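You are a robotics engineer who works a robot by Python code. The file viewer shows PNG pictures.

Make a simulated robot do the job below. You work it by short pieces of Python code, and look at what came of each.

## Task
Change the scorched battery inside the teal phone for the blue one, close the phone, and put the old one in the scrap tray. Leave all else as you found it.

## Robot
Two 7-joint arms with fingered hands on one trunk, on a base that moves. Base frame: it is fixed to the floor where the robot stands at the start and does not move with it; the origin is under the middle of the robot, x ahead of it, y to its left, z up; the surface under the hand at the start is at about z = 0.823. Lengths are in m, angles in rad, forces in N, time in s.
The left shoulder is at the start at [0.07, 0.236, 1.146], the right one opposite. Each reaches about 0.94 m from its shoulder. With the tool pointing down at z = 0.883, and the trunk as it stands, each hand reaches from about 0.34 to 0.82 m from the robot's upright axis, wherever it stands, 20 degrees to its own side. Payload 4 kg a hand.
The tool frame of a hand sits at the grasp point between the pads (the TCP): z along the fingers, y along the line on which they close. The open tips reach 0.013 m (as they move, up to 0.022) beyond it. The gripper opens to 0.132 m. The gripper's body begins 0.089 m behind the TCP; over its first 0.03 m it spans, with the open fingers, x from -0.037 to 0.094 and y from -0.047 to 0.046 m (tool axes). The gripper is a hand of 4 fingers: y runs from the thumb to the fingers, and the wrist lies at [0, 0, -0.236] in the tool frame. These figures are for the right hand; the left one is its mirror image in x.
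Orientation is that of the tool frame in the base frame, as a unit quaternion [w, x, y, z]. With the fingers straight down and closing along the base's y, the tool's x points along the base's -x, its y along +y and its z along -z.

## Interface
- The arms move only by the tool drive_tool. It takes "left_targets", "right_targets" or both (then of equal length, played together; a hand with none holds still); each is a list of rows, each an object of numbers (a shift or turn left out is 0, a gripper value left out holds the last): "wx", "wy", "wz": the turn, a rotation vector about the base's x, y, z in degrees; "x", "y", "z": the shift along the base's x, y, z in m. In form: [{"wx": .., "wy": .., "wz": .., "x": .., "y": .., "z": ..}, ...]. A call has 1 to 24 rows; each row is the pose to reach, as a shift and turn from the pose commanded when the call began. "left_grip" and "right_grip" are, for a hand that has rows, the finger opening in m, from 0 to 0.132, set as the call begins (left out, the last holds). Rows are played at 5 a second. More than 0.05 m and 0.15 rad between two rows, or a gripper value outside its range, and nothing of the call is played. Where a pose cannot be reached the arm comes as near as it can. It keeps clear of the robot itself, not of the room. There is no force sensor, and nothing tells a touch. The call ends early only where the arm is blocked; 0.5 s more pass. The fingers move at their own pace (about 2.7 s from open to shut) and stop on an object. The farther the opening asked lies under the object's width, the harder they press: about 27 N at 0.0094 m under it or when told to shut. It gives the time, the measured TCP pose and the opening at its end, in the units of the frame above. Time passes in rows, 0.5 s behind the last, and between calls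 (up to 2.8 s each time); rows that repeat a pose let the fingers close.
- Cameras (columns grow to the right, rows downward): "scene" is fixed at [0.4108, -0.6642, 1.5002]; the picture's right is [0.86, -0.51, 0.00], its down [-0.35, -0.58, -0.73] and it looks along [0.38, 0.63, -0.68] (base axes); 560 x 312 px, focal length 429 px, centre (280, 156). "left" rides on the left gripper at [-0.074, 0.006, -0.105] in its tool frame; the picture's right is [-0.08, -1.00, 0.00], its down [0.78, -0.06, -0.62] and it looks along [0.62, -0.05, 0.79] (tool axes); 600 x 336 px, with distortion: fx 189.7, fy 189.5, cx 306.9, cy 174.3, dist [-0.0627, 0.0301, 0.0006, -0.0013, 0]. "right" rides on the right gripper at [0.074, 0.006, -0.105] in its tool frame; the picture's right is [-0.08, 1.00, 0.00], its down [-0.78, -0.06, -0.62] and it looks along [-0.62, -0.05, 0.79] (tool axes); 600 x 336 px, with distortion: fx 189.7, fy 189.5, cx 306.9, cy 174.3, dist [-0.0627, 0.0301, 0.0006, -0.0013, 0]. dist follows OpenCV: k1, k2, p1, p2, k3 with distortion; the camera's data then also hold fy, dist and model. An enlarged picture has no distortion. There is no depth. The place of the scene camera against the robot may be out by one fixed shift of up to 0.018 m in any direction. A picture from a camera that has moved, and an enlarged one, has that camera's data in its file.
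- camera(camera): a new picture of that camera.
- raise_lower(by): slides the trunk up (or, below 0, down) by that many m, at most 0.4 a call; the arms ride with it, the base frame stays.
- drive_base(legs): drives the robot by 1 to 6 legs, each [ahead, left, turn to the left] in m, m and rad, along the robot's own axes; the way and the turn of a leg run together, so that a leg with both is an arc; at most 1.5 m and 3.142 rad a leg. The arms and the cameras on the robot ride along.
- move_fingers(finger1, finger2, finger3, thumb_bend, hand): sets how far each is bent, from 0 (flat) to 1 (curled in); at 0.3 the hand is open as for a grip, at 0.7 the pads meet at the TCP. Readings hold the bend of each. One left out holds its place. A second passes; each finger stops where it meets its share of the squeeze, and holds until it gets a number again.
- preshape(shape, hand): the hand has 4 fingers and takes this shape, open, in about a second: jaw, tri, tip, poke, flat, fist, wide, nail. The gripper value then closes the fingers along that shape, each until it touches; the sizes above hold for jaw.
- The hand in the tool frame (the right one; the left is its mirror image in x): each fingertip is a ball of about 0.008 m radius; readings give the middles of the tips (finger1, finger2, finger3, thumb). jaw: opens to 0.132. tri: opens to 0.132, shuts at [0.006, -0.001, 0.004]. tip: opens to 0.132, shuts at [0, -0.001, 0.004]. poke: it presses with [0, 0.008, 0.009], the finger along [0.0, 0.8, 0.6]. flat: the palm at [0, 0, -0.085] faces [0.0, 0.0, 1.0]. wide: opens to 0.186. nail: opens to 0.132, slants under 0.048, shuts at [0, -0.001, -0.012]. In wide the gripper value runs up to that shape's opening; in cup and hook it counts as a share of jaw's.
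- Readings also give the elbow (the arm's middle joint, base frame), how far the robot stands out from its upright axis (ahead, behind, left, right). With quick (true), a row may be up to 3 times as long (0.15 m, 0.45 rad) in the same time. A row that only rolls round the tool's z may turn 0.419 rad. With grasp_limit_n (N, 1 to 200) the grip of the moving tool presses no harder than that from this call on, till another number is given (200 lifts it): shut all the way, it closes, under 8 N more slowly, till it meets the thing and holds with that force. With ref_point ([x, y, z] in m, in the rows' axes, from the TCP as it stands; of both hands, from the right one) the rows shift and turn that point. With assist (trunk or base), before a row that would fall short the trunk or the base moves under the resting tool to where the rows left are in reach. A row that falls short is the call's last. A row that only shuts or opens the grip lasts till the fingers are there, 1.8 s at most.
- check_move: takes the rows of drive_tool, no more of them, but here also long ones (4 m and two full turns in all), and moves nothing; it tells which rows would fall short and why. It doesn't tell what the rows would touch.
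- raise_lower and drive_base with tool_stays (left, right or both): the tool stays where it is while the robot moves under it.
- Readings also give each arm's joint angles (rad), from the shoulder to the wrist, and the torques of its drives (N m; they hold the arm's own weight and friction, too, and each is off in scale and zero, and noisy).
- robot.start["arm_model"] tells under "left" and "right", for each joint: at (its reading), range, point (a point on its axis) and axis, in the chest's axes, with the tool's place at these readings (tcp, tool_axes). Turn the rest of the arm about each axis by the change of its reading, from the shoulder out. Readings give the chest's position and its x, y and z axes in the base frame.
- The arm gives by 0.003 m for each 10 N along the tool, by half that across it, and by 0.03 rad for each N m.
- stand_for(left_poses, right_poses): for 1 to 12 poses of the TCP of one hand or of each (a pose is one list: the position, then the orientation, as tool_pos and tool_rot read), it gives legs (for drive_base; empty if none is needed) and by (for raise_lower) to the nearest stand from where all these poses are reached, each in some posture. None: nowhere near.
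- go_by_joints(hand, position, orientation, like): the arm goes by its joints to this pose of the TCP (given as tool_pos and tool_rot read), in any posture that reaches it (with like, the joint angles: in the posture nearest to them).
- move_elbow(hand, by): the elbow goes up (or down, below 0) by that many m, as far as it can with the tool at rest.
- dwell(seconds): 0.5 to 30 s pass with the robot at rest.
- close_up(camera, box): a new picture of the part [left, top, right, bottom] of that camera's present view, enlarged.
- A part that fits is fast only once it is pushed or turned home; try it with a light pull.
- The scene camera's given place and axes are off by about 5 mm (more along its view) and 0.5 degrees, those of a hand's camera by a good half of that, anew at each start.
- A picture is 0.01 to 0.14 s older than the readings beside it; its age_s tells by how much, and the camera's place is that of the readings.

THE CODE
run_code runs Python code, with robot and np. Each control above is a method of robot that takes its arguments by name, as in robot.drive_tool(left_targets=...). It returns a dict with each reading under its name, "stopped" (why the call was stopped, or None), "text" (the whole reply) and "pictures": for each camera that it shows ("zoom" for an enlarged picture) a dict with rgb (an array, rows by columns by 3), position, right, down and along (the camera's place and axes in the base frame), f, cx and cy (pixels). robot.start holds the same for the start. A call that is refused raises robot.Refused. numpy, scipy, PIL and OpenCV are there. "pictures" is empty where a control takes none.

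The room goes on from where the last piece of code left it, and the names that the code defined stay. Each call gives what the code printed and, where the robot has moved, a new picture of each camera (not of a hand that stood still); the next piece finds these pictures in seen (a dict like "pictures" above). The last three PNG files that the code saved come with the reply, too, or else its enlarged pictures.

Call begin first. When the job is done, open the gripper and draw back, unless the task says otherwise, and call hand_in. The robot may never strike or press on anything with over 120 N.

Request:
begin()

```text
The code runs in /workdir/runs/start0.
time: 0.0
left_tool_pos: [0.5441, 0.1292, 1.0685]
left_tool_rot: [-0.001, 0.0, 1.0, 0.0]
left_finger_gap: 0.1317
left_shape: jaw
left_bend: [0.3, 0.3, 0.3, 0.3]
left_fingertips: [[-0.0225, 0.0741, 0.0045], [0.0006, 0.0739, 0.0056], [0.023, 0.074, 0.0049], [-0.0001, -0.0757, 0.004]]
left_joint angles: [2.335, 0.347, -2.021, 1.541, -1.461, 0.71, -2.073]
left_joint torques: [20.25, 0.83, 7.37, -4.46, 0.25, -0.27, -0.1]
left_elbow: [0.3213, 0.3298, 1.3713]
right_tool_pos: [0.6212, -0.2568, 1.0018]
right_tool_rot: [-0.001, 0.0, 1.0, -0.001]
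right_finger_gap: 0.1318
right_shape: jaw
right_bend: [0.3, 0.3, 0.3, 0.3]
right_fingertips: [[0.0234, 0.0741, 0.0052], [0.0004, 0.0737, 0.0048], [-0.0235, 0.0744, 0.0047], [-0.0004, -0.0753, 0.0043]]
right_joint angles: [2.171, 0.461, -2.155, 1.279, -1.461, 0.586, 0.691]
right_joint torques: [13.62, -2.54, 7.19, -3.5, 0.17, -0.17, 0.06]
right_elbow: [0.3458, -0.3666, 1.3116]
trunk travel left (down, up): [-0.625, 0.315]
robot x, y, heading: [-0.0004, -0.0027, -0.0]
stands out: [0.675, 0.288, 0.406, 0.452]
chest position: [0.0046, -0.0007, 1.1457]
chest axes: [[1.0, 0.0, -0.0041], [0.0, 1.0, 0.0004], [0.0041, -0.0004, 1.0]]
at 0 s; pictures: scene, right, left
```

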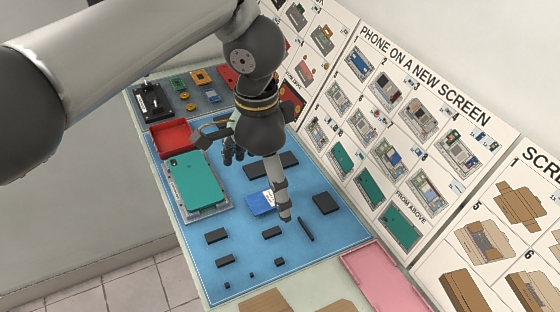

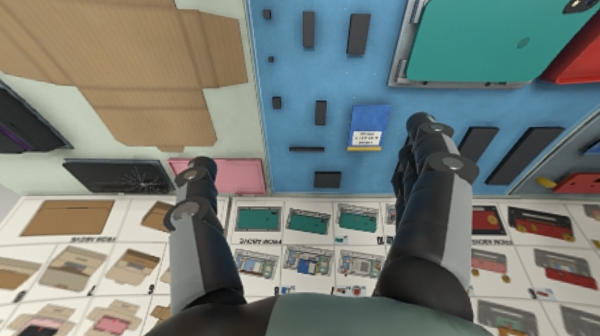

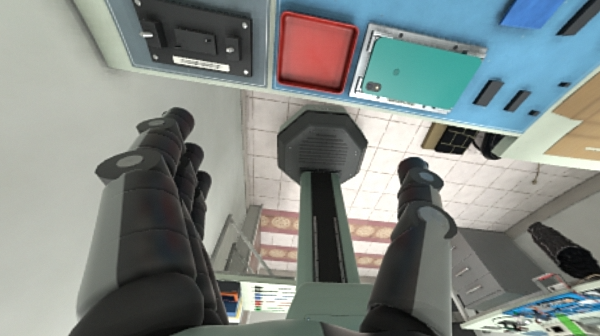

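```python
print(robot.start.keys())
print(robot.start['text'] if 'text' in robot.start else '')
for k,p in robot.start['pictures'].items():
    print(k,{a:b for a,b in p.items() if a!='rgb'})
print(robot.start['arm_model'])
r=robot.close_up(camera='scene',box=[290,10,530,270])
r=robot.close_up(camera='scene',box=[140,105,300,235])
r=robot.close_up(camera='left',box=[340,0,500,130])
```

```text
dict_keys(['stopped', 'text', 'time', 'left_tool_pos', 'left_tool_rot', 'left_finger_gap', 'left_shape', 'left_bend', 'left_fingertips', 'left_joint angles', 'left_joint torques', 'left_elbow', 'right_tool_pos', 'right_tool_rot', 'right_finger_gap', 'right_shape', 'right_bend', 'right_fingertips', 'right_joint angles', 'right_joint torques', 'right_elbow', 'trunk travel left (down, up)', 'robot x, y, heading', 'stands out', 'chest position', 'chest axes', 'pictures', 'arm_model'])
time: 0.0
left_tool_pos: [0.5441, 0.1292, 1.0685]
left_tool_rot: [-0.001, 0.0, 1.0, 0.0]
left_finger_gap: 0.1317
left_shape: jaw
left_bend: [0.3, 0.3, 0.3, 0.3]
left_fingertips: [[-0.0225, 0.0741, 0.0045], [0.0006, 0.0739, 0.0056], [0.023, 0.074, 0.0049], [-0.0001, -0.0757, 0.004]]
left_joint angles: [2.335, 0.347, -2.021, 1.541, -1.461, 0.71, -2.073]
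left_joint torques: [20.25, 0.83, 7.37, -4.46, 0.25, -0.27, -0.1]
left_elbow: [0.3213, 0.3298, 1.3713]
right_tool_pos: [0.6212, -0.2568, 1.0018]
right_tool_rot: [-0.001, 0.0, 1.0, -0.001]
right_finger_gap: 0.1318
right_shape: jaw
right_bend: [0.3, 0.3, 0.3, 0.3]
right_fingertips: [[0.0234, 0.0741, 0.0052], [0.0004, 0.0737, 0.0048], [-0.0235, 0.0744, 0.0047], [-0.0004, -0.0753, 0.0043]]
right_joint angles: [2.171, 0.461, -2.155, 1.279, -1.461, 0.586, 0.691]
right_joint torques: [13.62, -2.54, 7.19, -3.5, 0.17, -0.17, 0.06]
right_elbow: [0.3458, -0.3666, 1.3116]
trunk travel left (down, up): [-0.625, 0.315]
robot x, y, heading: [-0.0004, -0.0027, -0.0]
stands out: [0.675, 0.288, 0.406, 0.452]
chest position: [0.0046, -0.0007, 1.1457]
chest axes: [[1.0, 0.0, -0.0041], [0.0, 1.0, 0.0004], [0.0041, -0.0004, 1.0]]
scene {'position': array([ 0.4108, -0.6642,  1.5002]), 'right': array([ 0.858 , -0.5136,  0.    ]), 'down': array([-0.3497, -0.5842, -0.7324]), 'along': array([ 0.3762,  0.6284, -0.6809]), 'f': 428.6, 'cx': 280.0, 'cy': 156.0, 'age_s': 0.112}
right {'position': array([ 0.5454, -0.2507,  1.107 ]), 'right': array([ 0.0787,  0.9969, -0.0014]), 'down': array([ 0.7854, -0.0612,  0.6159]), 'along': array([ 0.6139, -0.0497, -0.7878]), 'f': 189.7, 'cx': 306.9, 'cy': 174.3, 'fy': 189.5, 'dist': array([-0.0627,  0.0301,  0.0006, -0.0013,  0.    ]), 'model': 'radial', 'age_s': 0.105}
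left {'position': array([0.6186, 0.1351, 1.1728]), 'right': array([ 0.0783, -0.9969, -0.001 ]), 'down': array([-0.7826, -0.0621,  0.6195]), 'along': array([-0.6177, -0.0478, -0.7849]), 'f': 189.7, 'cx': 306.9, 'cy': 174.3, 'fy': 189.5, 'dist': array([-0.0627,  0.0301,  0.0006, -0.0013,  0.    ]), 'model': 'radial', 'age_s': 0.118}
{'left': {'at': [2.33595, 0.34784, -2.02092, 1.54182, -1.46102, 0.71087, -2.07432], 'range': [[-1.15192, 2.96706], [-0.40143, 2.56563], [-2.56563, 2.56563], [0.03491, 2.51327], [-1.46608, 1.46608], [-2.00713, 2.00713], [-3.00197, 3.00197]], 'point': [[0.0654, 0.1627, 0.0005], [0.0654, 0.2359, 0.0005], [0.1357, 0.2715, 0.0686], [0.3164, 0.3278, 0.2245], [0.4891, 0.105, 0.2227], [0.5343, 0.1297, 0.1635], [0.5346, 0.1297, 0.1085]], 'axis': [[0.0, -1.0, 0.0004], [-0.6956, 0.0003, 0.7185], [-0.6754, -0.3411, -0.6538], [0.5198, 0.4087, -0.7502], [-0.66, -0.3655, -0.6564], [-0.4822, 0.876, -0.0029], [-0.006, 0.0, 1.0]], 'slides': [False, False, False, False, False, False, False], 'tcp': [0.5357, 0.1297, -0.0728], 'tool_axes': [[-1.0, 0.0003, -0.006], [0.0003, 1.0, 0.0], [0.006, 0.0, -1.0]]}, 'right': {'at': [2.17171, 0.46164, -2.15548, 1.2788, -1.46102, 0.58678, 0.69132], 'range': [[-1.15192, 2.96706], [-0.40143, 2.56563], [-2.56563, 2.56563], [0.03491, 2.51327], [-1.46608, 1.46608], [-2.00713, 2.00713], [-3.00197, 3.00197]], 'point': [[0.0654, -0.1619, 0.0006], [0.0654, -0.2351, 0.0006], [0.1421, -0.2815, 0.0537], [0.3406, -0.3663, 0.17], [0.5827, -0.222, 0.1634], [0.6109, -0.2556, 0.0982], [0.6113, -0.2556, 0.0432]], 'axis': [[0.0, -1.0, 0.0004], [0.5688, -0.0003, -0.8225], [0.7364, -0.4452, 0.5094], [-0.2722, 0.4944, 0.8255], [0.5269, -0.6413, 0.5578], [0.7705, 0.6374, 0.0049], [0.007, -0.0007, -1.0]], 'slides': [False, False, False, False, False,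 False, False], 'tcp': [0.6125, -0.2557, -0.1381], 'tool_axes': [[-1.0, 0.0003, -0.007], [0.0003, 1.0, -0.0007], [0.007, -0.0007, -1.0]]}}
at 0 s; pictures: 002_zoom.png, 003_zoom.png, 004_zoom.png
```

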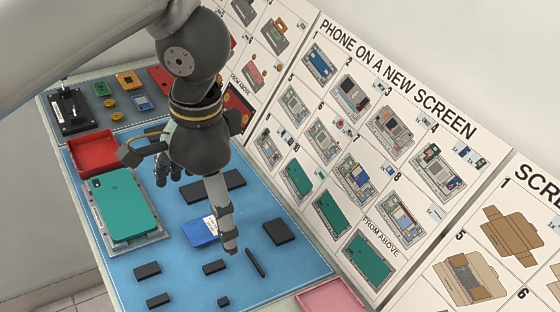

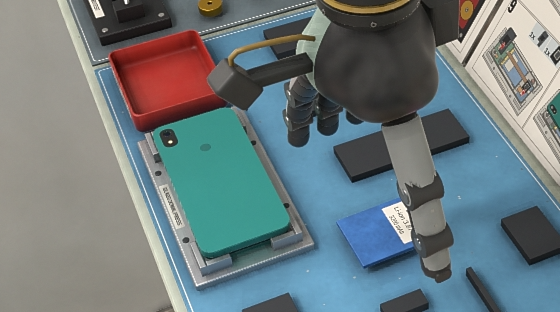

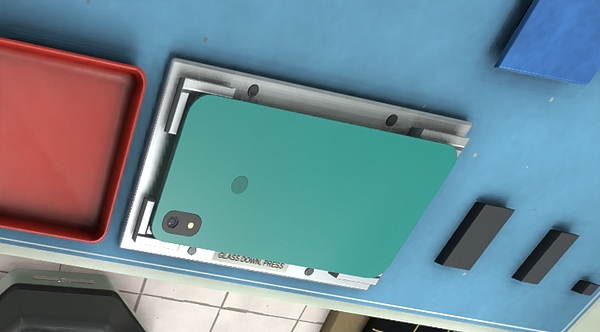

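```python
from PIL import Image
def zs(cam,box,name=None,scale=2):
    r=robot.close_up(camera=cam,box=box)
    p=r['pictures']['zoom']
    im=Image.fromarray(p['rgb'])
    if name:
        im.resize((im.width*scale,im.height*scale),Image.LANCZOS).save(name)
    return p
p=zs('scene',[320,35,440,115],'a.png')
p=zs('scene',[295,95,415,185],'b.png')
p=zs('scene',[375,110,495,200],'c.png')
```

```text
at 0 s; pictures: a.png, b.png, c.png
```

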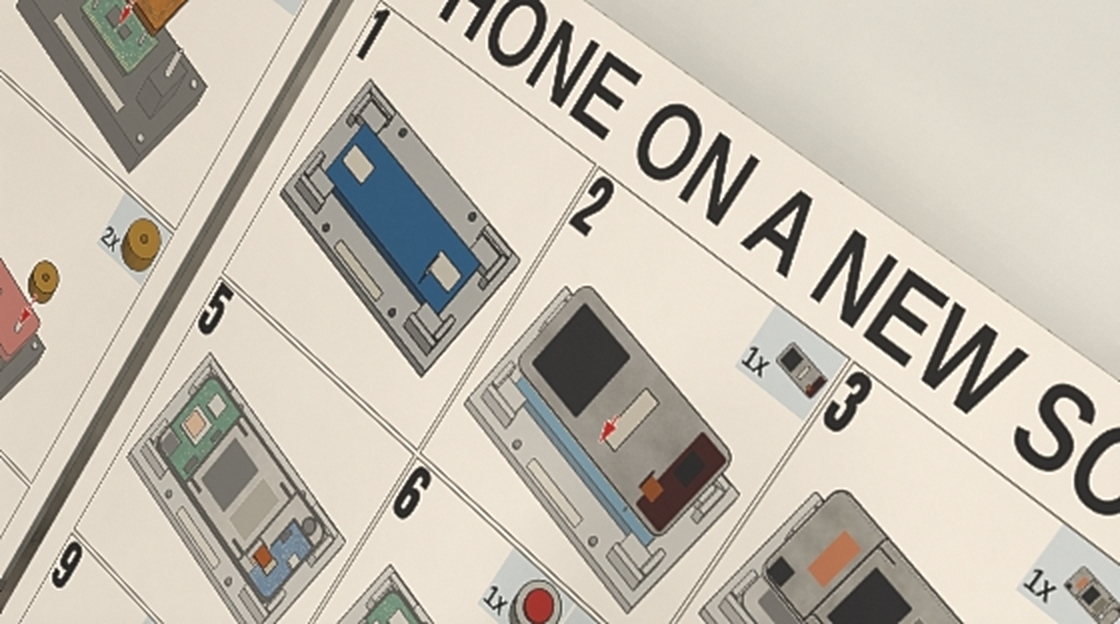

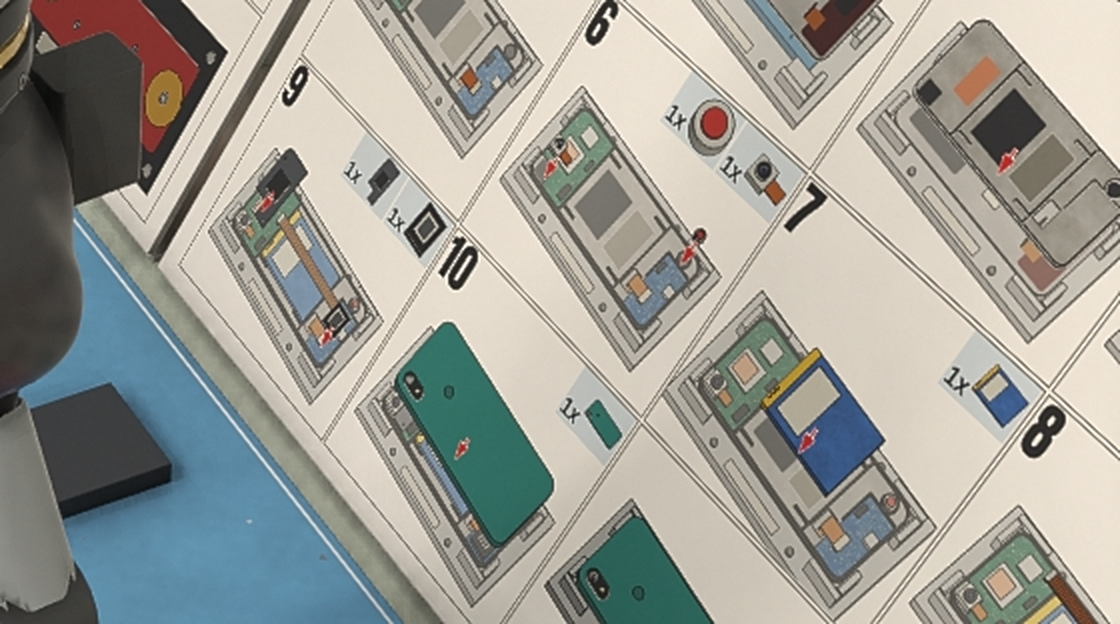

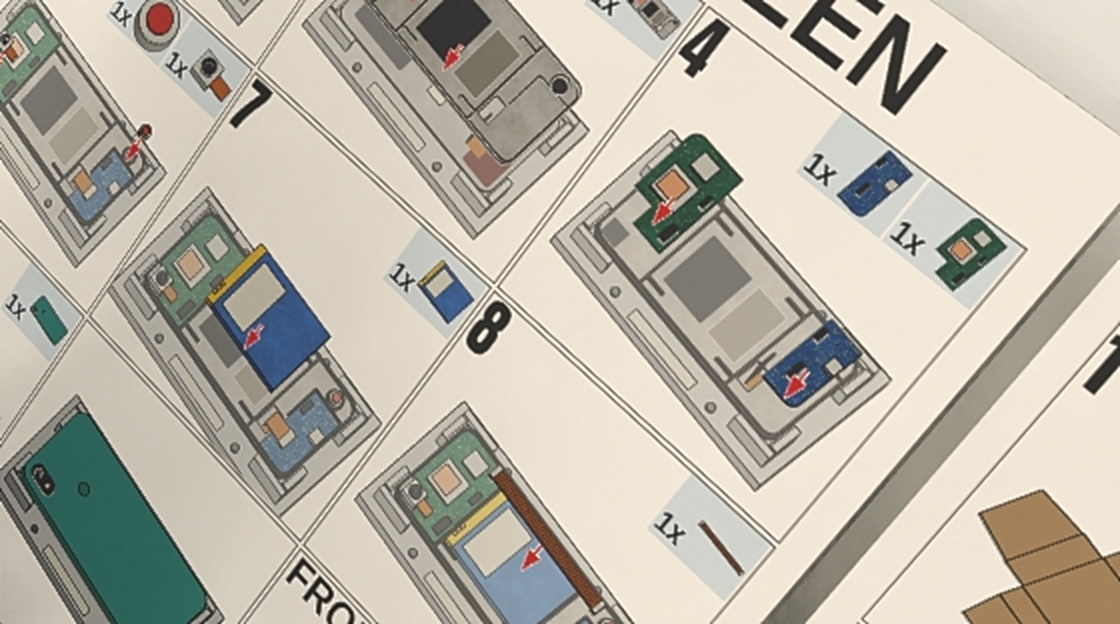

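```python
p=zs('right',[225,195,405,300],'a.png')
p=zs('right',[250,0,420,110],'b.png')
p=zs('right',[260,90,400,195],'c.png')
```

```text
at 0 s; pictures: a.png, b.png, c.png
```

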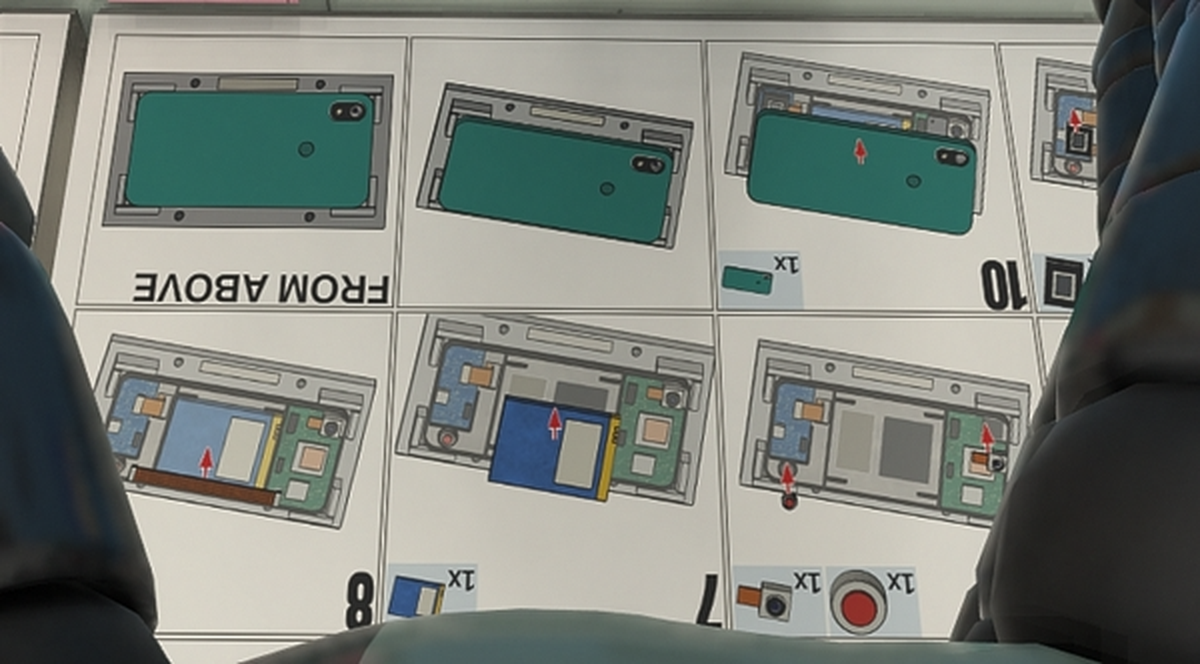

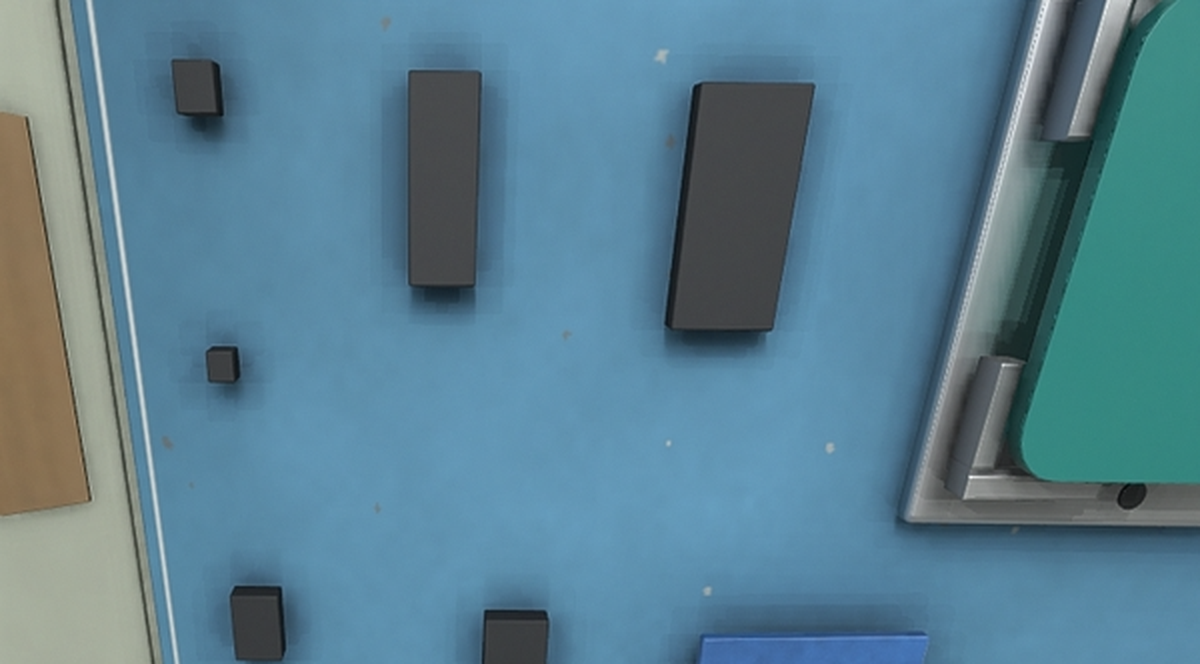

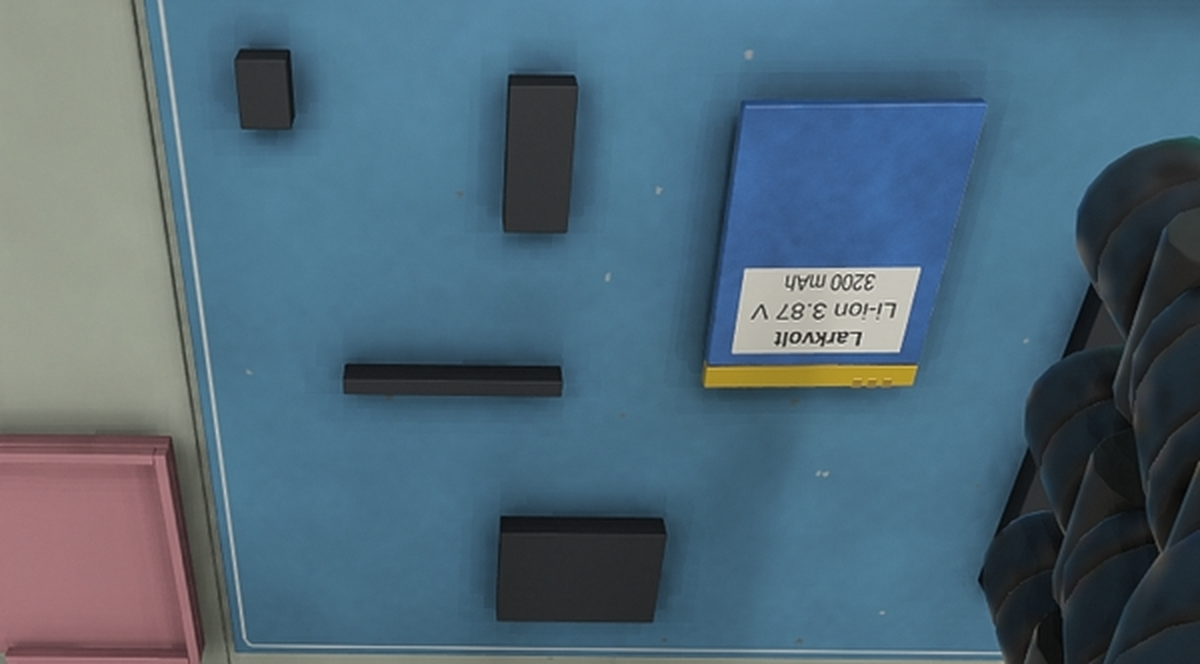

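```python
p=zs('scene',[310,112,355,158],'a.png')
p=zs('scene',[405,170,455,220],'b.png')
p=zs('right',[232,240,292,285],'c.png')
```

```text
at 0 s; pictures: a.png, b.png, c.png
```

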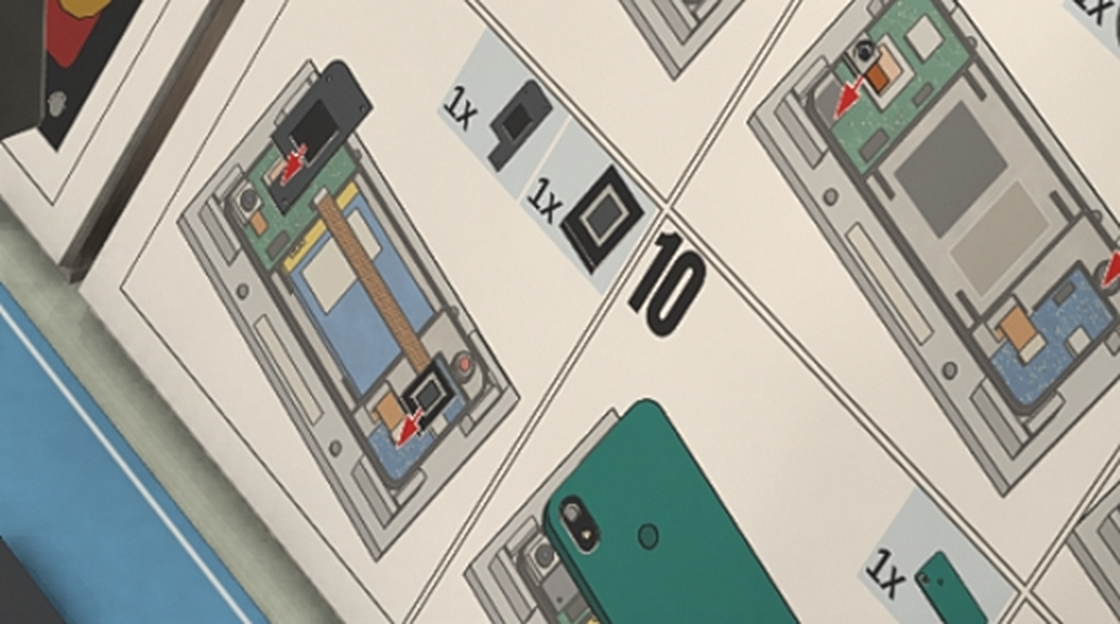

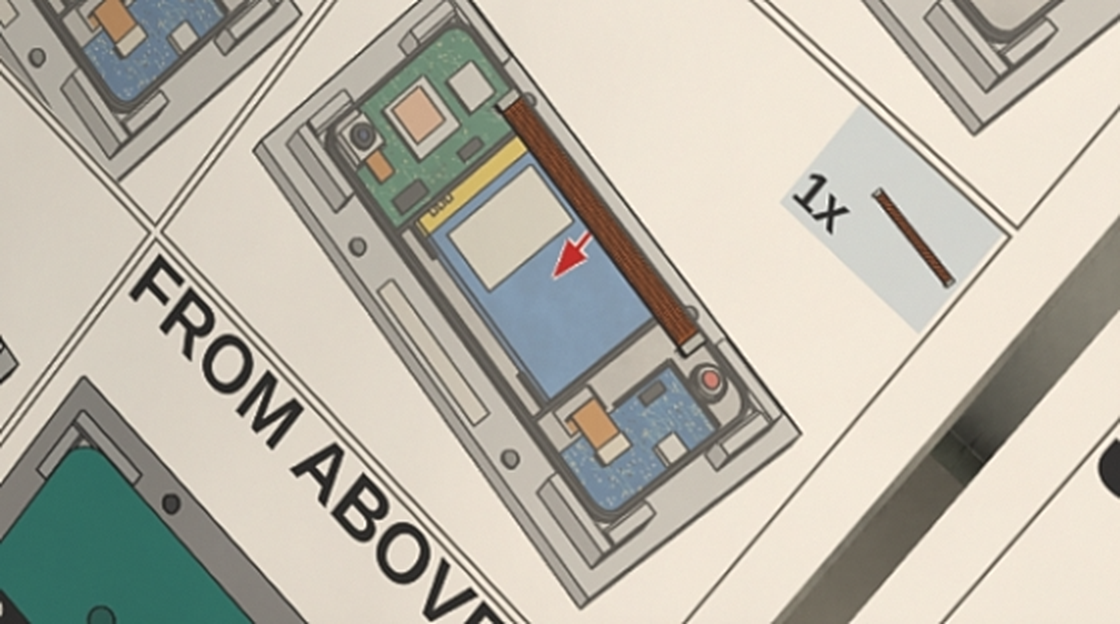

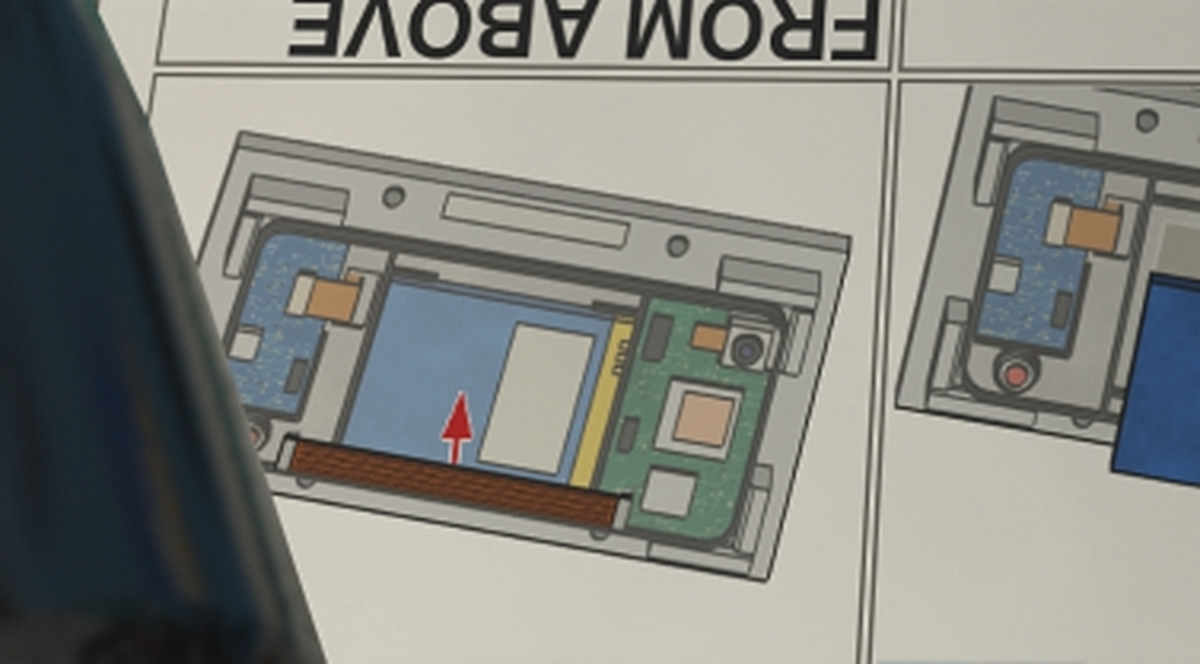

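```python
import cv2, pickle, os
from scipy.spatial.transform import Rotation as Rot
from PIL import Image, ImageDraw
np.set_printoptions(precision=4,suppress=True,linewidth=160)
def q2R(q): return Rot.from_quat([q[1],q[2],q[3],q[0]]).as_matrix()
def R2q(R):
    q=Rot.from_matrix(R).as_quat(); return [float(q[3]),float(q[0]),float(q[1]),float(q[2])]
R0=np.diag([-1.,1,-1])
def Rz(d): return Rot.from_euler('z',d,degrees=True).as_matrix()
def Ry(d): return Rot.from_euler('y',d,degrees=True).as_matrix()
def Rx(d): return Rot.from_euler('x',d,degrees=True).as_matrix()
def down(yaw): return Rz(yaw)@R0
S={'last':robot.start}
CMD={h:[np.array(robot.start[h+'_tool_pos'],float),q2R(robot.start[h+'_tool_rot'])] for h in('left','right')}
def upd(r):
    if 'right_tool_pos' in r: S['last']=r
    if r.get('stopped'): print('STOPPED:',r['stopped'])
    return r
def pose(h,r=None):
    r=r or S['last']; return np.array(r[h+'_tool_pos'],float),q2R(r[h+'_tool_rot'])
def resync(h):
    p,R=pose(h); CMD[h]=[p,R]
def mkrows(h,p,R,step=0.03,rstep=0.12,n=None):
    p0,Ra=CMD[h]; d=np.array(p,float)-p0; w=Rot.from_matrix(R@Ra.T).as_rotvec()
    if n is None: n=int(max(1,np.ceil(np.linalg.norm(d)/step-1e-9),np.ceil(np.linalg.norm(w)/rstep-1e-9)))
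    return d,w,n
def row(d,w):
    w=np.degrees(w); return dict(x=float(d[0]),y=float(d[1]),z=float(d[2]),wx=float(w[0]),wy=float(w[1]),wz=float(w[2]))
def mv(h,p=None,R=None,grip=None,step=0.03,rstep=0.12,hold=0,**kw):
    p=CMD[h][0].copy() if p is None else np.array(p,float)
    R=CMD[h][1].copy() if R is None else R
    while True:
        d,w,n=mkrows(h,p,R,step,rstep)
        m=min(n,24-hold)
        rows=[row(d*(i+1)/n,w*(i+1)/n) for i in range(m)]
        if m==n: rows+= [rows[-1]]*hold
        a={h+'_targets':rows}
        if grip is not None: a[h+'_grip']=float(grip)
        r=upd(robot.drive_tool(**a,**kw))
        CMD[h]=[CMD[h][0]+d*m/n, Rot.from_rotvec(w*m/n).as_matrix()@CMD[h][1]]
        if r.get('stopped'):
            print(r['text'][:600]); break
        if m==n: break
    return r
def rel(h,d,**kw): return mv(h,CMD[h][0]+np.array(d,float),**kw)
def st(h,r=None):
    r=r or S['last']; p,R=pose(h,r)
    e=Rot.from_matrix(R@CMD[h][1].T).as_rotvec(degrees=True)
    print(h,'t',r['time'],'pos',p,'err mm',np.round((p-CMD[h][0])*1e3,1),'rot err',np.round(e,2),'gap',r[h+'_finger_gap'],'q',r[h+'_joint angles'],'tq',r[h+'_joint torques'])
def chk(h,p,R):
    d,w,n=mkrows(h,p,R,0.05,0.15); n=min(n,24)
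    r=robot.check_move(**{h+'_targets':[row(d*(i+1)/n,w*(i+1)/n) for i in range(n)]})
    print(r['text'][:700]); return r
PICS={}
def snap(cam,name=None,box=None):
    if box is None:
        r=robot.camera(camera=cam); p=dict(r['pictures'][cam])
    else:
        r=robot.close_up(camera=cam,box=[int(round(b)) for b in box]); p=dict(r['pictures']['zoom'])
    p['cam']=cam
    if cam!='scene':
        p['tool']=pose(cam)
    if name: PICS[name]=p
    return p
def save(p,name,scale=2):
    a=p['rgb'] if isinstance(p,dict) else p
    im=Image.fromarray(a); im.resize((int(im.width*scale),int(im.height*scale)),Image.BICUBIC).save(name)
mv('left',[0.50,0.32,1.10])
st('left')
chk('right',[0.52,-0.06,1.0],Ry(30)@R0)
r=robot.close_up(camera='right',box=[200,100,400,212])
print({a:b for a,b in r['pictures']['zoom'].items() if a!='rgb'}, r['pictures']['zoom']['rgb'].shape, r.keys())
print(r['text'])
```

```text
left t 1.9 pos [0.5055 0.3063 1.0984] err mm [  5.5 -13.7  -1.6] rot err [ 0.8   0.46 -0.57] gap 0.1317 q [2.683, 0.661, -2.429, 1.723, -1.454, 0.778, -2.416] tq [23.73, 11.93, 4.35, -6.04, 0.14, -0.35, -0.14]
right hand would fall short: row 5 (row 5: joint 3, 5 at its end (1 is at the shoulder); short by 0.043 m and 0.105 rad; another posture of the arm reaches the last pose; with assist the robot looks for a place from which the rows are in reach)
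right fingertips at the last pose, as now bent (base frame): [[0.496, 0.015, 1.008], [0.516, 0.015, 0.997], [0.536, 0.015, 0.985], [0.516, -0.134, 0.997]]
{'position': array([ 0.5506, -0.2619,  1.1017]), 'right': array([0.0811, 0.9967, 0.0086]), 'down': array([ 0.788 , -0.0694,  0.6117]), 'along': array([ 0.6103, -0.0427, -0.791 ]), 'f': 550.5, 'cx': 320.2, 'cy': 220.7, 'age_s': 0.111} (332, 600, 3) dict_keys(['stopped', 'text', '2.90 times; it has an f, cx and cy of its own', 'pictures'])
2.90 times; it has an f, cx and cy of its own
at 2 s; pictures: scene, right, left, 016_zoom.png
```

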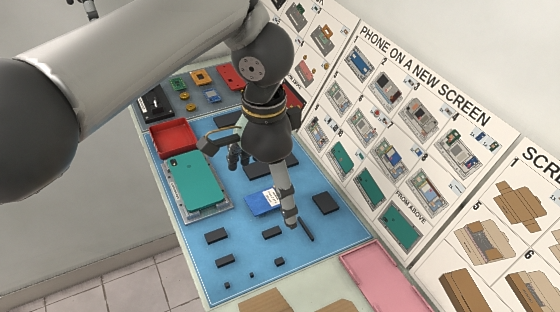

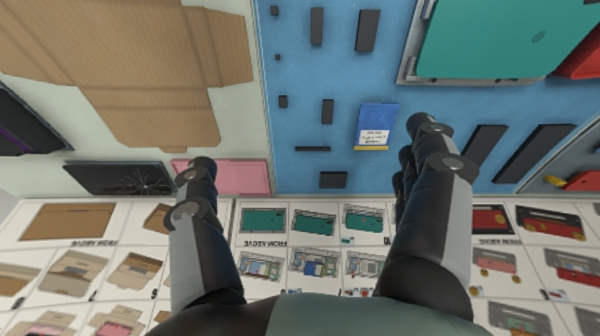

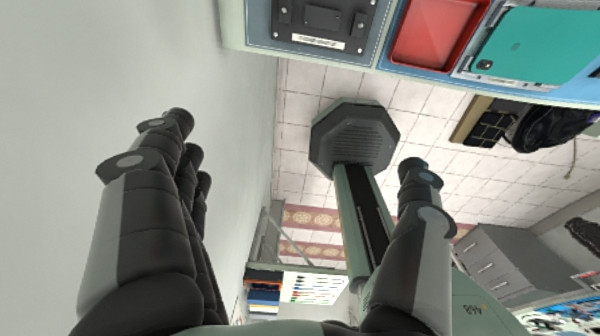

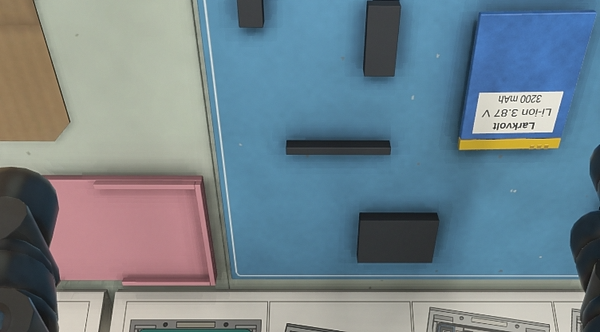

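```python
print(S['last']['text'])
r=upd(robot.dwell(seconds=1.0)); print(r['text'])
```

```text
time: 1.9
left_tool_pos: [0.5055, 0.3063, 1.0984]
left_tool_rot: [-0.005, 0.005, 1.0, 0.007]
left_finger_gap: 0.1317
left_shape: jaw
left_bend: [0.3, 0.3, 0.3, 0.3]
left_fingertips: [[-0.0225, 0.0741, 0.0045], [0.0006, 0.0739, 0.0056], [0.023, 0.074, 0.0049], [-0.0001, -0.0757, 0.004]]
left_joint angles: [2.683, 0.661, -2.429, 1.723, -1.454, 0.778, -2.416]
left_joint torques: [23.73, 11.93, 4.35, -6.04, 0.14, -0.35, -0.14]
left_elbow: [0.2236, 0.4327, 1.3944]
right_tool_pos: [0.6245, -0.2681, 0.9985]
right_tool_rot: [-0.003, 0.001, 1.0, 0.004]
right_finger_gap: 0.1318
right_shape: jaw
right_bend: [0.3, 0.3, 0.3, 0.3]
right_fingertips: [[0.0234, 0.0741, 0.0052], [0.0004, 0.0737, 0.0048], [-0.0235, 0.0744, 0.0047], [-0.0004, -0.0753, 0.0043]]
right_joint angles: [2.176, 0.461, -2.149, 1.293, -1.464, 0.583, 0.705]
right_joint torques: [14.83, -3.58, 7.1, -2.83, -0.01, -0.16, 0.07]
right_elbow: [0.344, -0.3678, 1.3134]
left joints allow a turn about the tool's z of: [0.524, -5.411]
trunk travel left (down, up): [-0.625, 0.315]
robot x, y, heading: [-0.004, -0.0029, -0.004]
stands out: [0.68, 0.288, 0.501, 0.467]
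chest position: [0.0112, -0.015, 1.1458]
chest axes: [[0.9999, -0.0032, -0.0099], [0.0033, 0.9999, 0.0121], [0.0099, -0.0121, 0.9999]]
STOPPED: stopped (left hand): the arm was blocked; the commanded pose is now the measured one
time: 3.2
left_tool_pos: [0.5, 0.3082, 1.0983]
left_tool_rot: [-0.004, 0.01, 1.0, 0.012]
left_finger_gap: 0.1318
left_shape: jaw
left_bend: [0.3, 0.3, 0.3, 0.3]
left_fingertips: [[-0.0225, 0.0741, 0.0045], [0.0006, 0.0739, 0.0056], [0.023, 0.074, 0.0049], [-0.0001, -0.0757, 0.004]]
left_joint angles: [2.693, 0.651, -2.442, 1.737, -1.442, 0.782, -2.412]
left_joint torques: [23.28, 4.19, 4.17, -5.2, 0.42, -0.17, -0.04]
left_elbow: [0.2172, 0.428, 1.3961]
right_tool_pos: [0.6225, -0.2628, 1.0002]
right_tool_rot: [-0.001, 0.001, 1.0, 0.002]
right_finger_gap: 0.1318
right_shape: jaw
right_bend: [0.3, 0.3, 0.3, 0.3]
right_fingertips: [[0.0234, 0.0741, 0.0052], [0.0004, 0.0737, 0.0048], [-0.0235, 0.0744, 0.0047], [-0.0004, -0.0753, 0.0043]]
right_joint angles: [2.178, 0.457, -2.149, 1.29, -1.466, 0.585, 0.705]
right_joint torques: [13.98, -4.2, 7.68, -3.03, 0.36, -0.04, -0.03]
right_elbow: [0.3448, -0.3665, 1.3172]
trunk travel left (down, up): [-0.625, 0.315]
robot x, y, heading: [-0.001, 0.0006, -0.002]
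stands out: [0.678, 0.288, 0.5, 0.464]
chest position: [0.0101, -0.0128, 1.1459]
chest axes: [[1.0, -0.0011, -0.0084], [0.0012, 0.9999, 0.011], [0.0084, -0.011, 0.9999]]
stopped (left hand): the arm was blocked; the commanded pose is now the measured one
at 3 s; pictures: scene, right, left
```

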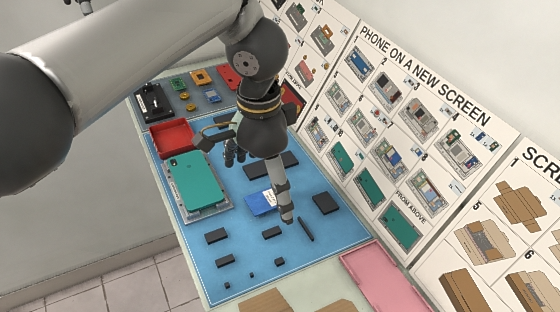

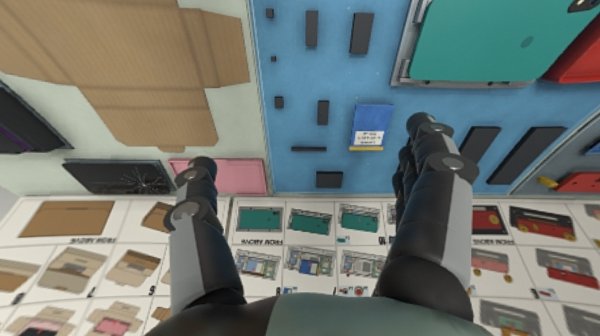

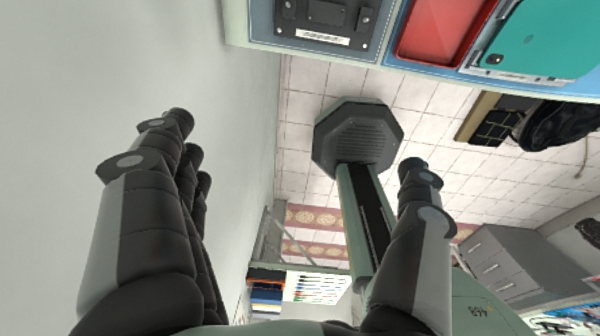

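```python
resync('left')
r=mv('left',[0.535,0.16,1.075],R0,step=0.02); print(r['text'])
```

```text
STOPPED: stopped in row 1 (left hand): the arm was blocked; the commanded pose is now the measured one
time: 4.3
left_tool_pos: [0.4991, 0.3103, 1.0961]
left_tool_rot: [-0.003, 0.008, 1.0, 0.008]
left_finger_gap: 0.1318
left_shape: jaw
left_bend: [0.3, 0.3, 0.3, 0.3]
left_fingertips: [[-0.0225, 0.0741, 0.0045], [0.0006, 0.0739, 0.0056], [0.023, 0.074, 0.0049], [-0.0001, -0.0757, 0.004]]
left_joint angles: [2.707, 0.625, -2.478, 1.738, -1.393, 0.803, -2.389]
left_joint torques: [18.9, -1.81, 5.3, -4.83, 0.39, -0.17, -0.05]
left_elbow: [0.2174, 0.4228, 1.4025]
right_tool_pos: [0.6198, -0.2607, 1.0011]
right_tool_rot: [-0.001, 0.001, 1.0, 0.001]
right_finger_gap: 0.1318
right_shape: jaw
right_bend
time: 4.3
left_tool_pos: [0.4991, 0.3103, 1.0961]
left_tool_rot: [-0.003, 0.008, 1.0, 0.008]
left_finger_gap: 0.1318
left_shape: jaw
left_bend: [0.3, 0.3, 0.3, 0.3]
left_fingertips: [[-0.0225, 0.0741, 0.0045], [0.0006, 0.0739, 0.0056], [0.023, 0.074, 0.0049], [-0.0001, -0.0757, 0.004]]
left_joint angles: [2.707, 0.625, -2.478, 1.738, -1.393, 0.803, -2.389]
left_joint torques: [18.9, -1.81, 5.3, -4.83, 0.39, -0.17, -0.05]
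left_elbow: [0.2174, 0.4228, 1.4025]
right_tool_pos: [0.6198, -0.2607, 1.0011]
right_tool_rot: [-0.001, 0.001, 1.0, 0.001]
right_finger_gap: 0.1318
right_shape: jaw
right_bend: [0.3, 0.3, 0.3, 0.3]
right_fingertips: [[0.0234, 0.0741, 0.0052], [0.0004, 0.0737, 0.0048], [-0.0235, 0.0744, 0.0047], [-0.0004, -0.0753, 0.0043]]
right_joint angles: [2.171, 0.461, -2.154, 1.281, -1.463, 0.585, 0.693]
right_joint torques: [14.93, -2.58, 6.91, -3.51, 0.09, -0.17, -0.05]
right_elbow: [0.3479, -0.3655, 1.3126]
left joints allow a turn about the tool's z of: [0.524, -5.411]
trunk travel left (down, up): [-0.626, 0.314]
robot x, y, heading: [-0.0009, 0.0007, -0.002]
stands out: [0.676, 0.288, 0.5, 0.458]
chest position: [0.0059, -0.0055, 1.1459]
chest axes: [[1.0, -0.001, -0.0048], [0.001, 1.0, 0.0054], [0.0048, -0.0054, 1.0]]
stopped in row 1 (left hand): the arm was blocked; the commanded pose is now the measured one
at 4 s; pictures: scene
```

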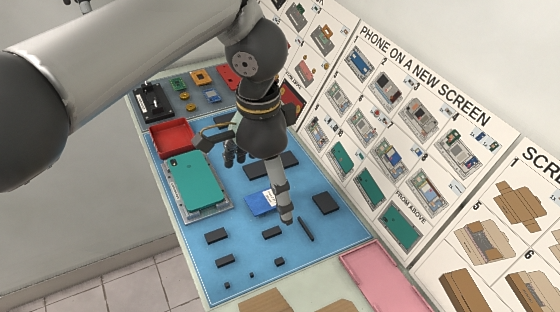

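```python
resync('left')
r=rel('left',[0.005,-0.04,0],step=0.02); 
for k in ['left_tool_pos','left_elbow','left_joint angles','left_joint torques','stands out','chest position','chest axes','robot x, y, heading']: print(k,r[k])
```

```text
STOPPED: stopped in row 2 (left hand): the arm was blocked; the commanded pose is now the measured one
time: 5.1
left_tool_pos: [0.4986, 0.3151, 1.0968]
left_tool_rot: [-0.004, 0.006, 1.0, 0.008]
left_finger_gap: 0.1318
left_shape: jaw
left_bend: [0.3, 0.3, 0.3, 0.3]
left_fingertips: [[-0.0225, 0.0741, 0.0045], [0.0006, 0.0739, 0.0056], [0.023, 0.074, 0.0049], [-0.0001, -0.0757, 0.004]]
left_joint angles: [2.73, 0.59, -2.524, 1.745, -1.346, 0.831, -2.37]
left_joint torques: [16.04, -5.02, 6.9, -4.98, 0.2, -0.3, -0.05]
left_elbow: [0.211, 0.4131, 1.4082]
right_tool_pos: [0.6212, -0.2551, 1.0024]
right_tool_rot: [0.0, 0.0, 1.0, 0.0]
right_finger_gap: 0.1318
right_shape: jaw
right_bend: [0.3, 0.3,
left_tool_pos [0.4986, 0.3151, 1.0968]
left_elbow [0.211, 0.4131, 1.4082]
left_joint angles [2.73, 0.59, -2.524, 1.745, -1.346, 0.831, -2.37]
left_joint torques [16.04, -5.02, 6.9, -4.98, 0.2, -0.3, -0.05]
stands out [0.676, 0.288, 0.498, 0.451]
chest position [0.0059, 0.0016, 1.1465]
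chest axes [[1.0, 0.0007, -0.0042], [-0.0007, 1.0, -0.0005], [0.0042, 0.0005, 1.0]]
robot x, y, heading [-0.0018, 0.0006, -0.004]
at 5 s; pictures: scene, right, left
```

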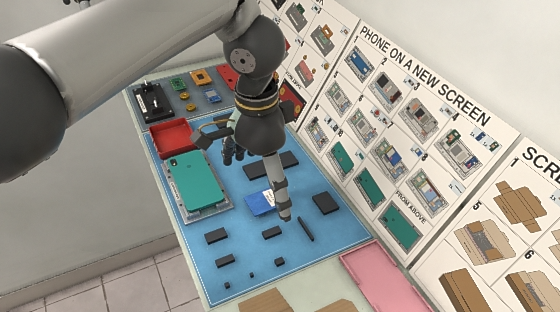

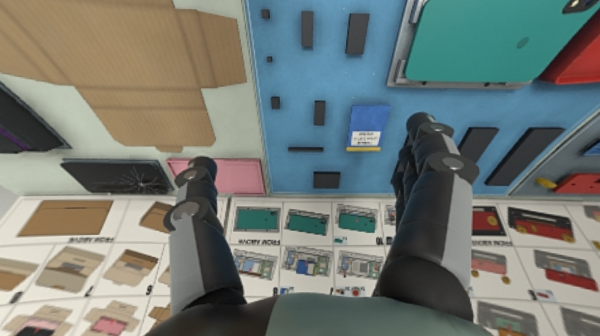

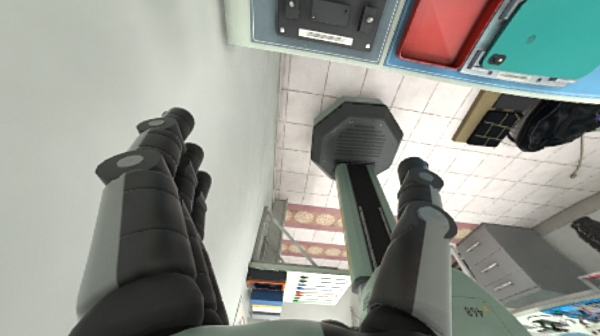

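```python
r=upd(robot.drive_base(legs=[[0,-0.08,0]]))
for k in ['left_tool_pos','right_tool_pos','left_elbow','left_joint angles','left_joint torques','stands out','chest position','chest axes','robot x, y, heading']: print(k,r[k])
resync('left');resync('right')
```

```text
left_tool_pos [0.498, 0.2328, 1.0978]
right_tool_pos [0.6205, -0.3388, 1.0023]
left_elbow [0.213, 0.3332, 1.412]
left_joint angles [2.728, 0.588, -2.522, 1.744, -1.346, 0.831, -2.37]
left_joint torques [15.33, -4.77, 6.38, -5.37, 0.18, -0.28, -0.11]
stands out [0.676, 0.288, 0.497, 0.452]
chest position [0.0042, -0.0815, 1.1463]
chest axes [[1.0, 0.0008, -0.0037], [-0.0008, 1.0, 0.0001], [0.0037, -0.0001, 1.0]]
robot x, y, heading [0.0014, -0.081, -0.002]
at 7 s; pictures: scene, right, left
```

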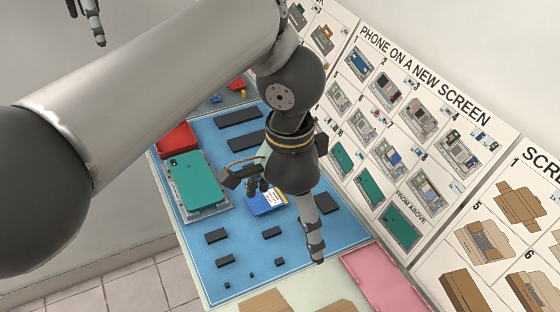

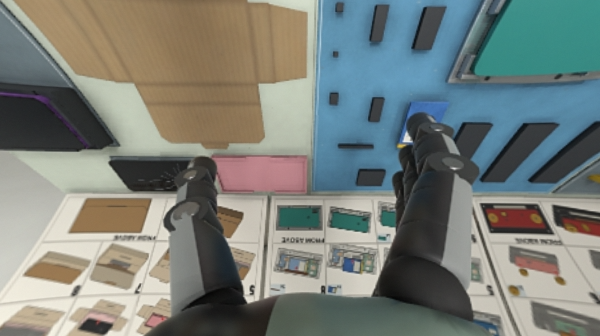

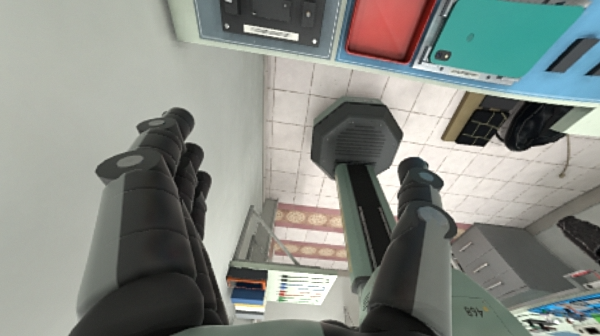

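```python
from scipy.optimize import least_squares
AM=robot.start['arm_model']
def fk(h,q,chest=None):
    m=AM[h]; R=np.eye(3); t=np.zeros(3); pts=[]
    for i in range(7):
        a=np.array(m['axis'][i]); a=a/np.linalg.norm(a); p=np.array(m['point'][i])
        pts.append(R@p+t)
        Ri=Rot.from_rotvec(a*(q[i]-m['at'][i])).as_matrix()
        t=R@(p-Ri@p)+t; R=R@Ri
    P=R@np.array(m['tcp'])+t; Rt=R@np.array(m['tool_axes']).T
    if chest is None: chest=(np.array(S['last']['chest position']),np.array(S['last']['chest axes']).T)
    c,C=chest
    return C@P+c, C@Rt, [C@x+c for x in pts]
for h in('left','right'):
    P,R,pts=fk(h,S['last'][h+'_joint angles']); print(P,pose(h)[0],pts[3],S['last'][h+'_elbow'])
def ik_all(h,p,R,chest=None,N=60,seed=0):
    rng=np.random.default_rng(seed); rg=np.array(AM[h]['range']); out=[]
    def res(q):
        P,Rt,_=fk(h,q,chest); return np.r_[P-p,0.3*Rot.from_matrix(Rt@R.T).as_rotvec(), 1e-3*((q-rg.mean(1))/(rg[:,1]-rg[:,0])*2)**4]
    for k in range(N):
        q0=rg[:,0]+(rg[:,1]-rg[:,0])*rng.uniform(.05,.95,7)
        s=least_squares(res,q0,bounds=(rg[:,0],rg[:,1]),max_nfev=80)
        if np.linalg.norm(s.fun[:6])<1e-3 and not any(np.abs(s.x-o).max()<0.25 for o in out): out.append(s.x)
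    return out
import time
t=time.time()
c0=np.array(S['last']['chest position']);C0=np.array(S['last']['chest axes']).T
for dz in(0,0.12):
  for yaw in(90,-90):
    print('dz',dz,'yaw',yaw)
    ch=(c0+[0,0,dz],C0)
    for q in ik_all('right',np.array([0.58,-0.04,0.85]),down(yaw),ch,N=12):
        print(np.round(q,2),'elbow',np.round(fk('right',q,ch)[2][3],2))
print(time.time()-t)
```

```text
[0.4934 0.2326 1.0994] [0.498  0.2328 1.0978] [0.2128 0.3321 1.4102] [0.213, 0.3332, 1.412]
[ 0.6168 -0.3376  1.005 ] [ 0.6205 -0.3388  1.0023] [ 0.346  -0.448   1.3142] [0.3476, -0.4487, 1.3136]
dz 0 yaw 90
[ 1.9  -0.09 -2.11  1.21 -1.14  0.5  -0.25] elbow [ 0.4  -0.26  1.24]
dz 0 yaw -90
[ 1.84 -0.07 -2.    1.17 -1.25  0.42  2.82] elbow [ 0.41 -0.26  1.23]
[ 2.13 -0.23 -2.53  1.35 -0.55  0.73 -3.  ] elbow [ 0.37 -0.22  1.3 ]
dz 0.12 yaw 90
[ 1.6  -0.11 -2.05  1.04 -1.16  0.27 -0.37] elbow [ 0.41 -0.25  1.26]
[ 0.56 -0.31 -0.33  1.25 -0.24 -1.89 -2.48] elbow [ 0.27 -0.2   1.01]
dz 0.12 yaw -90
[ 1.54 -0.09 -1.93  1.   -1.25  0.16  2.69] elbow [ 0.41 -0.25  1.25]
7.382874488830566
at 7 s; pictures: none, as the robot has not moved
```

```python
r=upd(robot.raise_lower(by=0.08)); resync('left');resync('right'); st('left'); st('right')
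chk('right',[0.62,-0.17,1.0],down(90))
```

```text
left t 8.3 pos [0.4989 0.2333 1.1761] err mm [0. 0. 0.] rot err [0. 0. 0.] gap 0.1318 q [2.728, 0.588, -2.522, 1.744, -1.346, 0.833, -2.37] tq [16.33, -5.62, 6.35, -5.43, 0.13, -0.17, -0.14]
right t 8.3 pos [ 0.6217 -0.338   1.0804] err mm [0. 0. 0.] rot err [0. 0. 0.] gap 0.1318 q [2.169, 0.464, -2.155, 1.278, -1.463, 0.586, 0.688] tq [14.05, -3.01, 7.16, -3.28, -0.08, -0.01, 0.05]
every row is in reach
right fingertips at the last pose, as now bent (base frame): [[0.544, -0.193, 0.997], [0.544, -0.17, 0.997], [0.544, -0.147, 0.997], [0.693, -0.17, 0.998]]
at 8 s; pictures: scene, right, left
```

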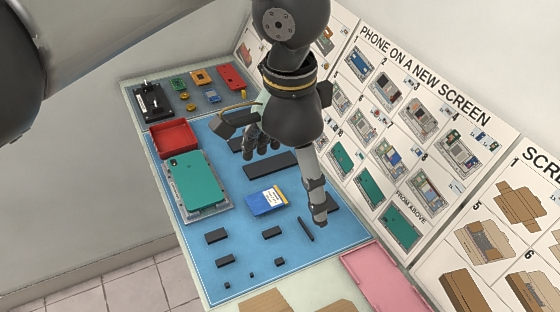

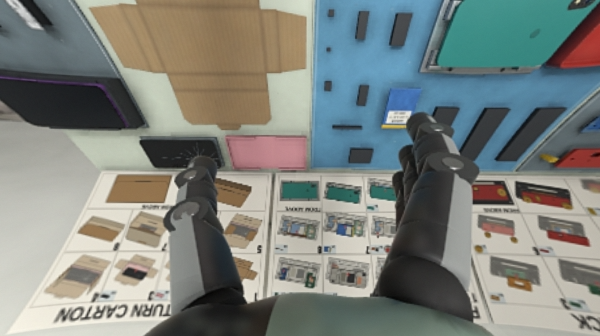

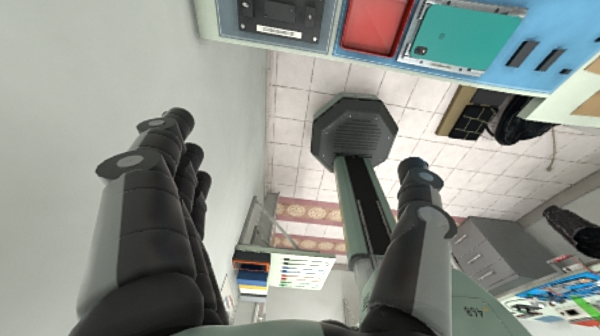

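```python
def proj(p,X):
    X=np.atleast_2d(X)-p['position']
    x=X@p['right']/(X@p['along']); y=X@p['down']/(X@p['along'])
    if 'dist' in p:
        k1,k2,p1,p2,k3=p['dist']; r2=x*x+y*y; g=1+k1*r2+k2*r2*r2+k3*r2**3
        x,y=x*g+2*p1*x*y+p2*(r2+2*x*x), y*g+p1*(r2+2*y*y)+2*p2*x*y
    return np.c_[p['f']*x+p['cx'],p.get('fy',p['f'])*y+p['cy']]
def ray(p,uv):
    uv=np.atleast_2d(np.array(uv,float))
    xd=(uv[:,0]-p['cx'])/p['f']; yd=(uv[:,1]-p['cy'])/p.get('fy',p['f']); x,y=xd.copy(),yd.copy()
    if 'dist' in p:
        k1,k2,p1,p2,k3=p['dist']
        for _ in range(20):
            r2=x*x+y*y; g=1+k1*r2+k2*r2*r2+k3*r2**3
            x,y=(xd-2*p1*x*y-p2*(r2+2*x*x))/g,(yd-p1*(r2+2*y*y)-2*p2*x*y)/g
    return p['along']+x[:,None]*p['right']+y[:,None]*p['down']
def hit(p,uv,z):
    d=ray(p,uv); t=(z-p['position'][2])/d[:,2]; return p['position']+t[:,None]*d
def zoomat(cam,pts,name=None,pad=6,full=None):
    full=full or snap(cam)
    uv=proj(full,pts); H,W=full['rgb'].shape[:2]
    b=[max(0,uv[:,0].min()-pad),max(0,uv[:,1].min()-pad),min(W,uv[:,0].max()+pad),min(H,uv[:,1].max()+pad)]
    return snap(cam,name,b)
PH=np.array([[0.53,-0.135,0.83],[0.635,-0.135,0.83],[0.635,0.05,0.83],[0.53,0.05,0.83]])
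mv('right',[0.64,-0.17,0.98],down(90),hold=2); st('right')
f=snap('right','v1'); z=zoomat('right',PH,'v1z',full=f)
save(f,'a.png'); save(z,'b.png')
```

```text
right t 12.4 pos [ 0.6371 -0.1704  0.9831] err mm [-2.9 -0.4  3.1] rot err [-0.08  0.08 -0.24] gap 0.1318 q [2.044, 0.108, -2.278, 1.237, -1.096, 0.646, -0.447] tq [15.35, 3.73, 5.78, -3.95, -0.02, -0.24, -0.08]
at 12 s; pictures: scene, right, a.png, b.png
```

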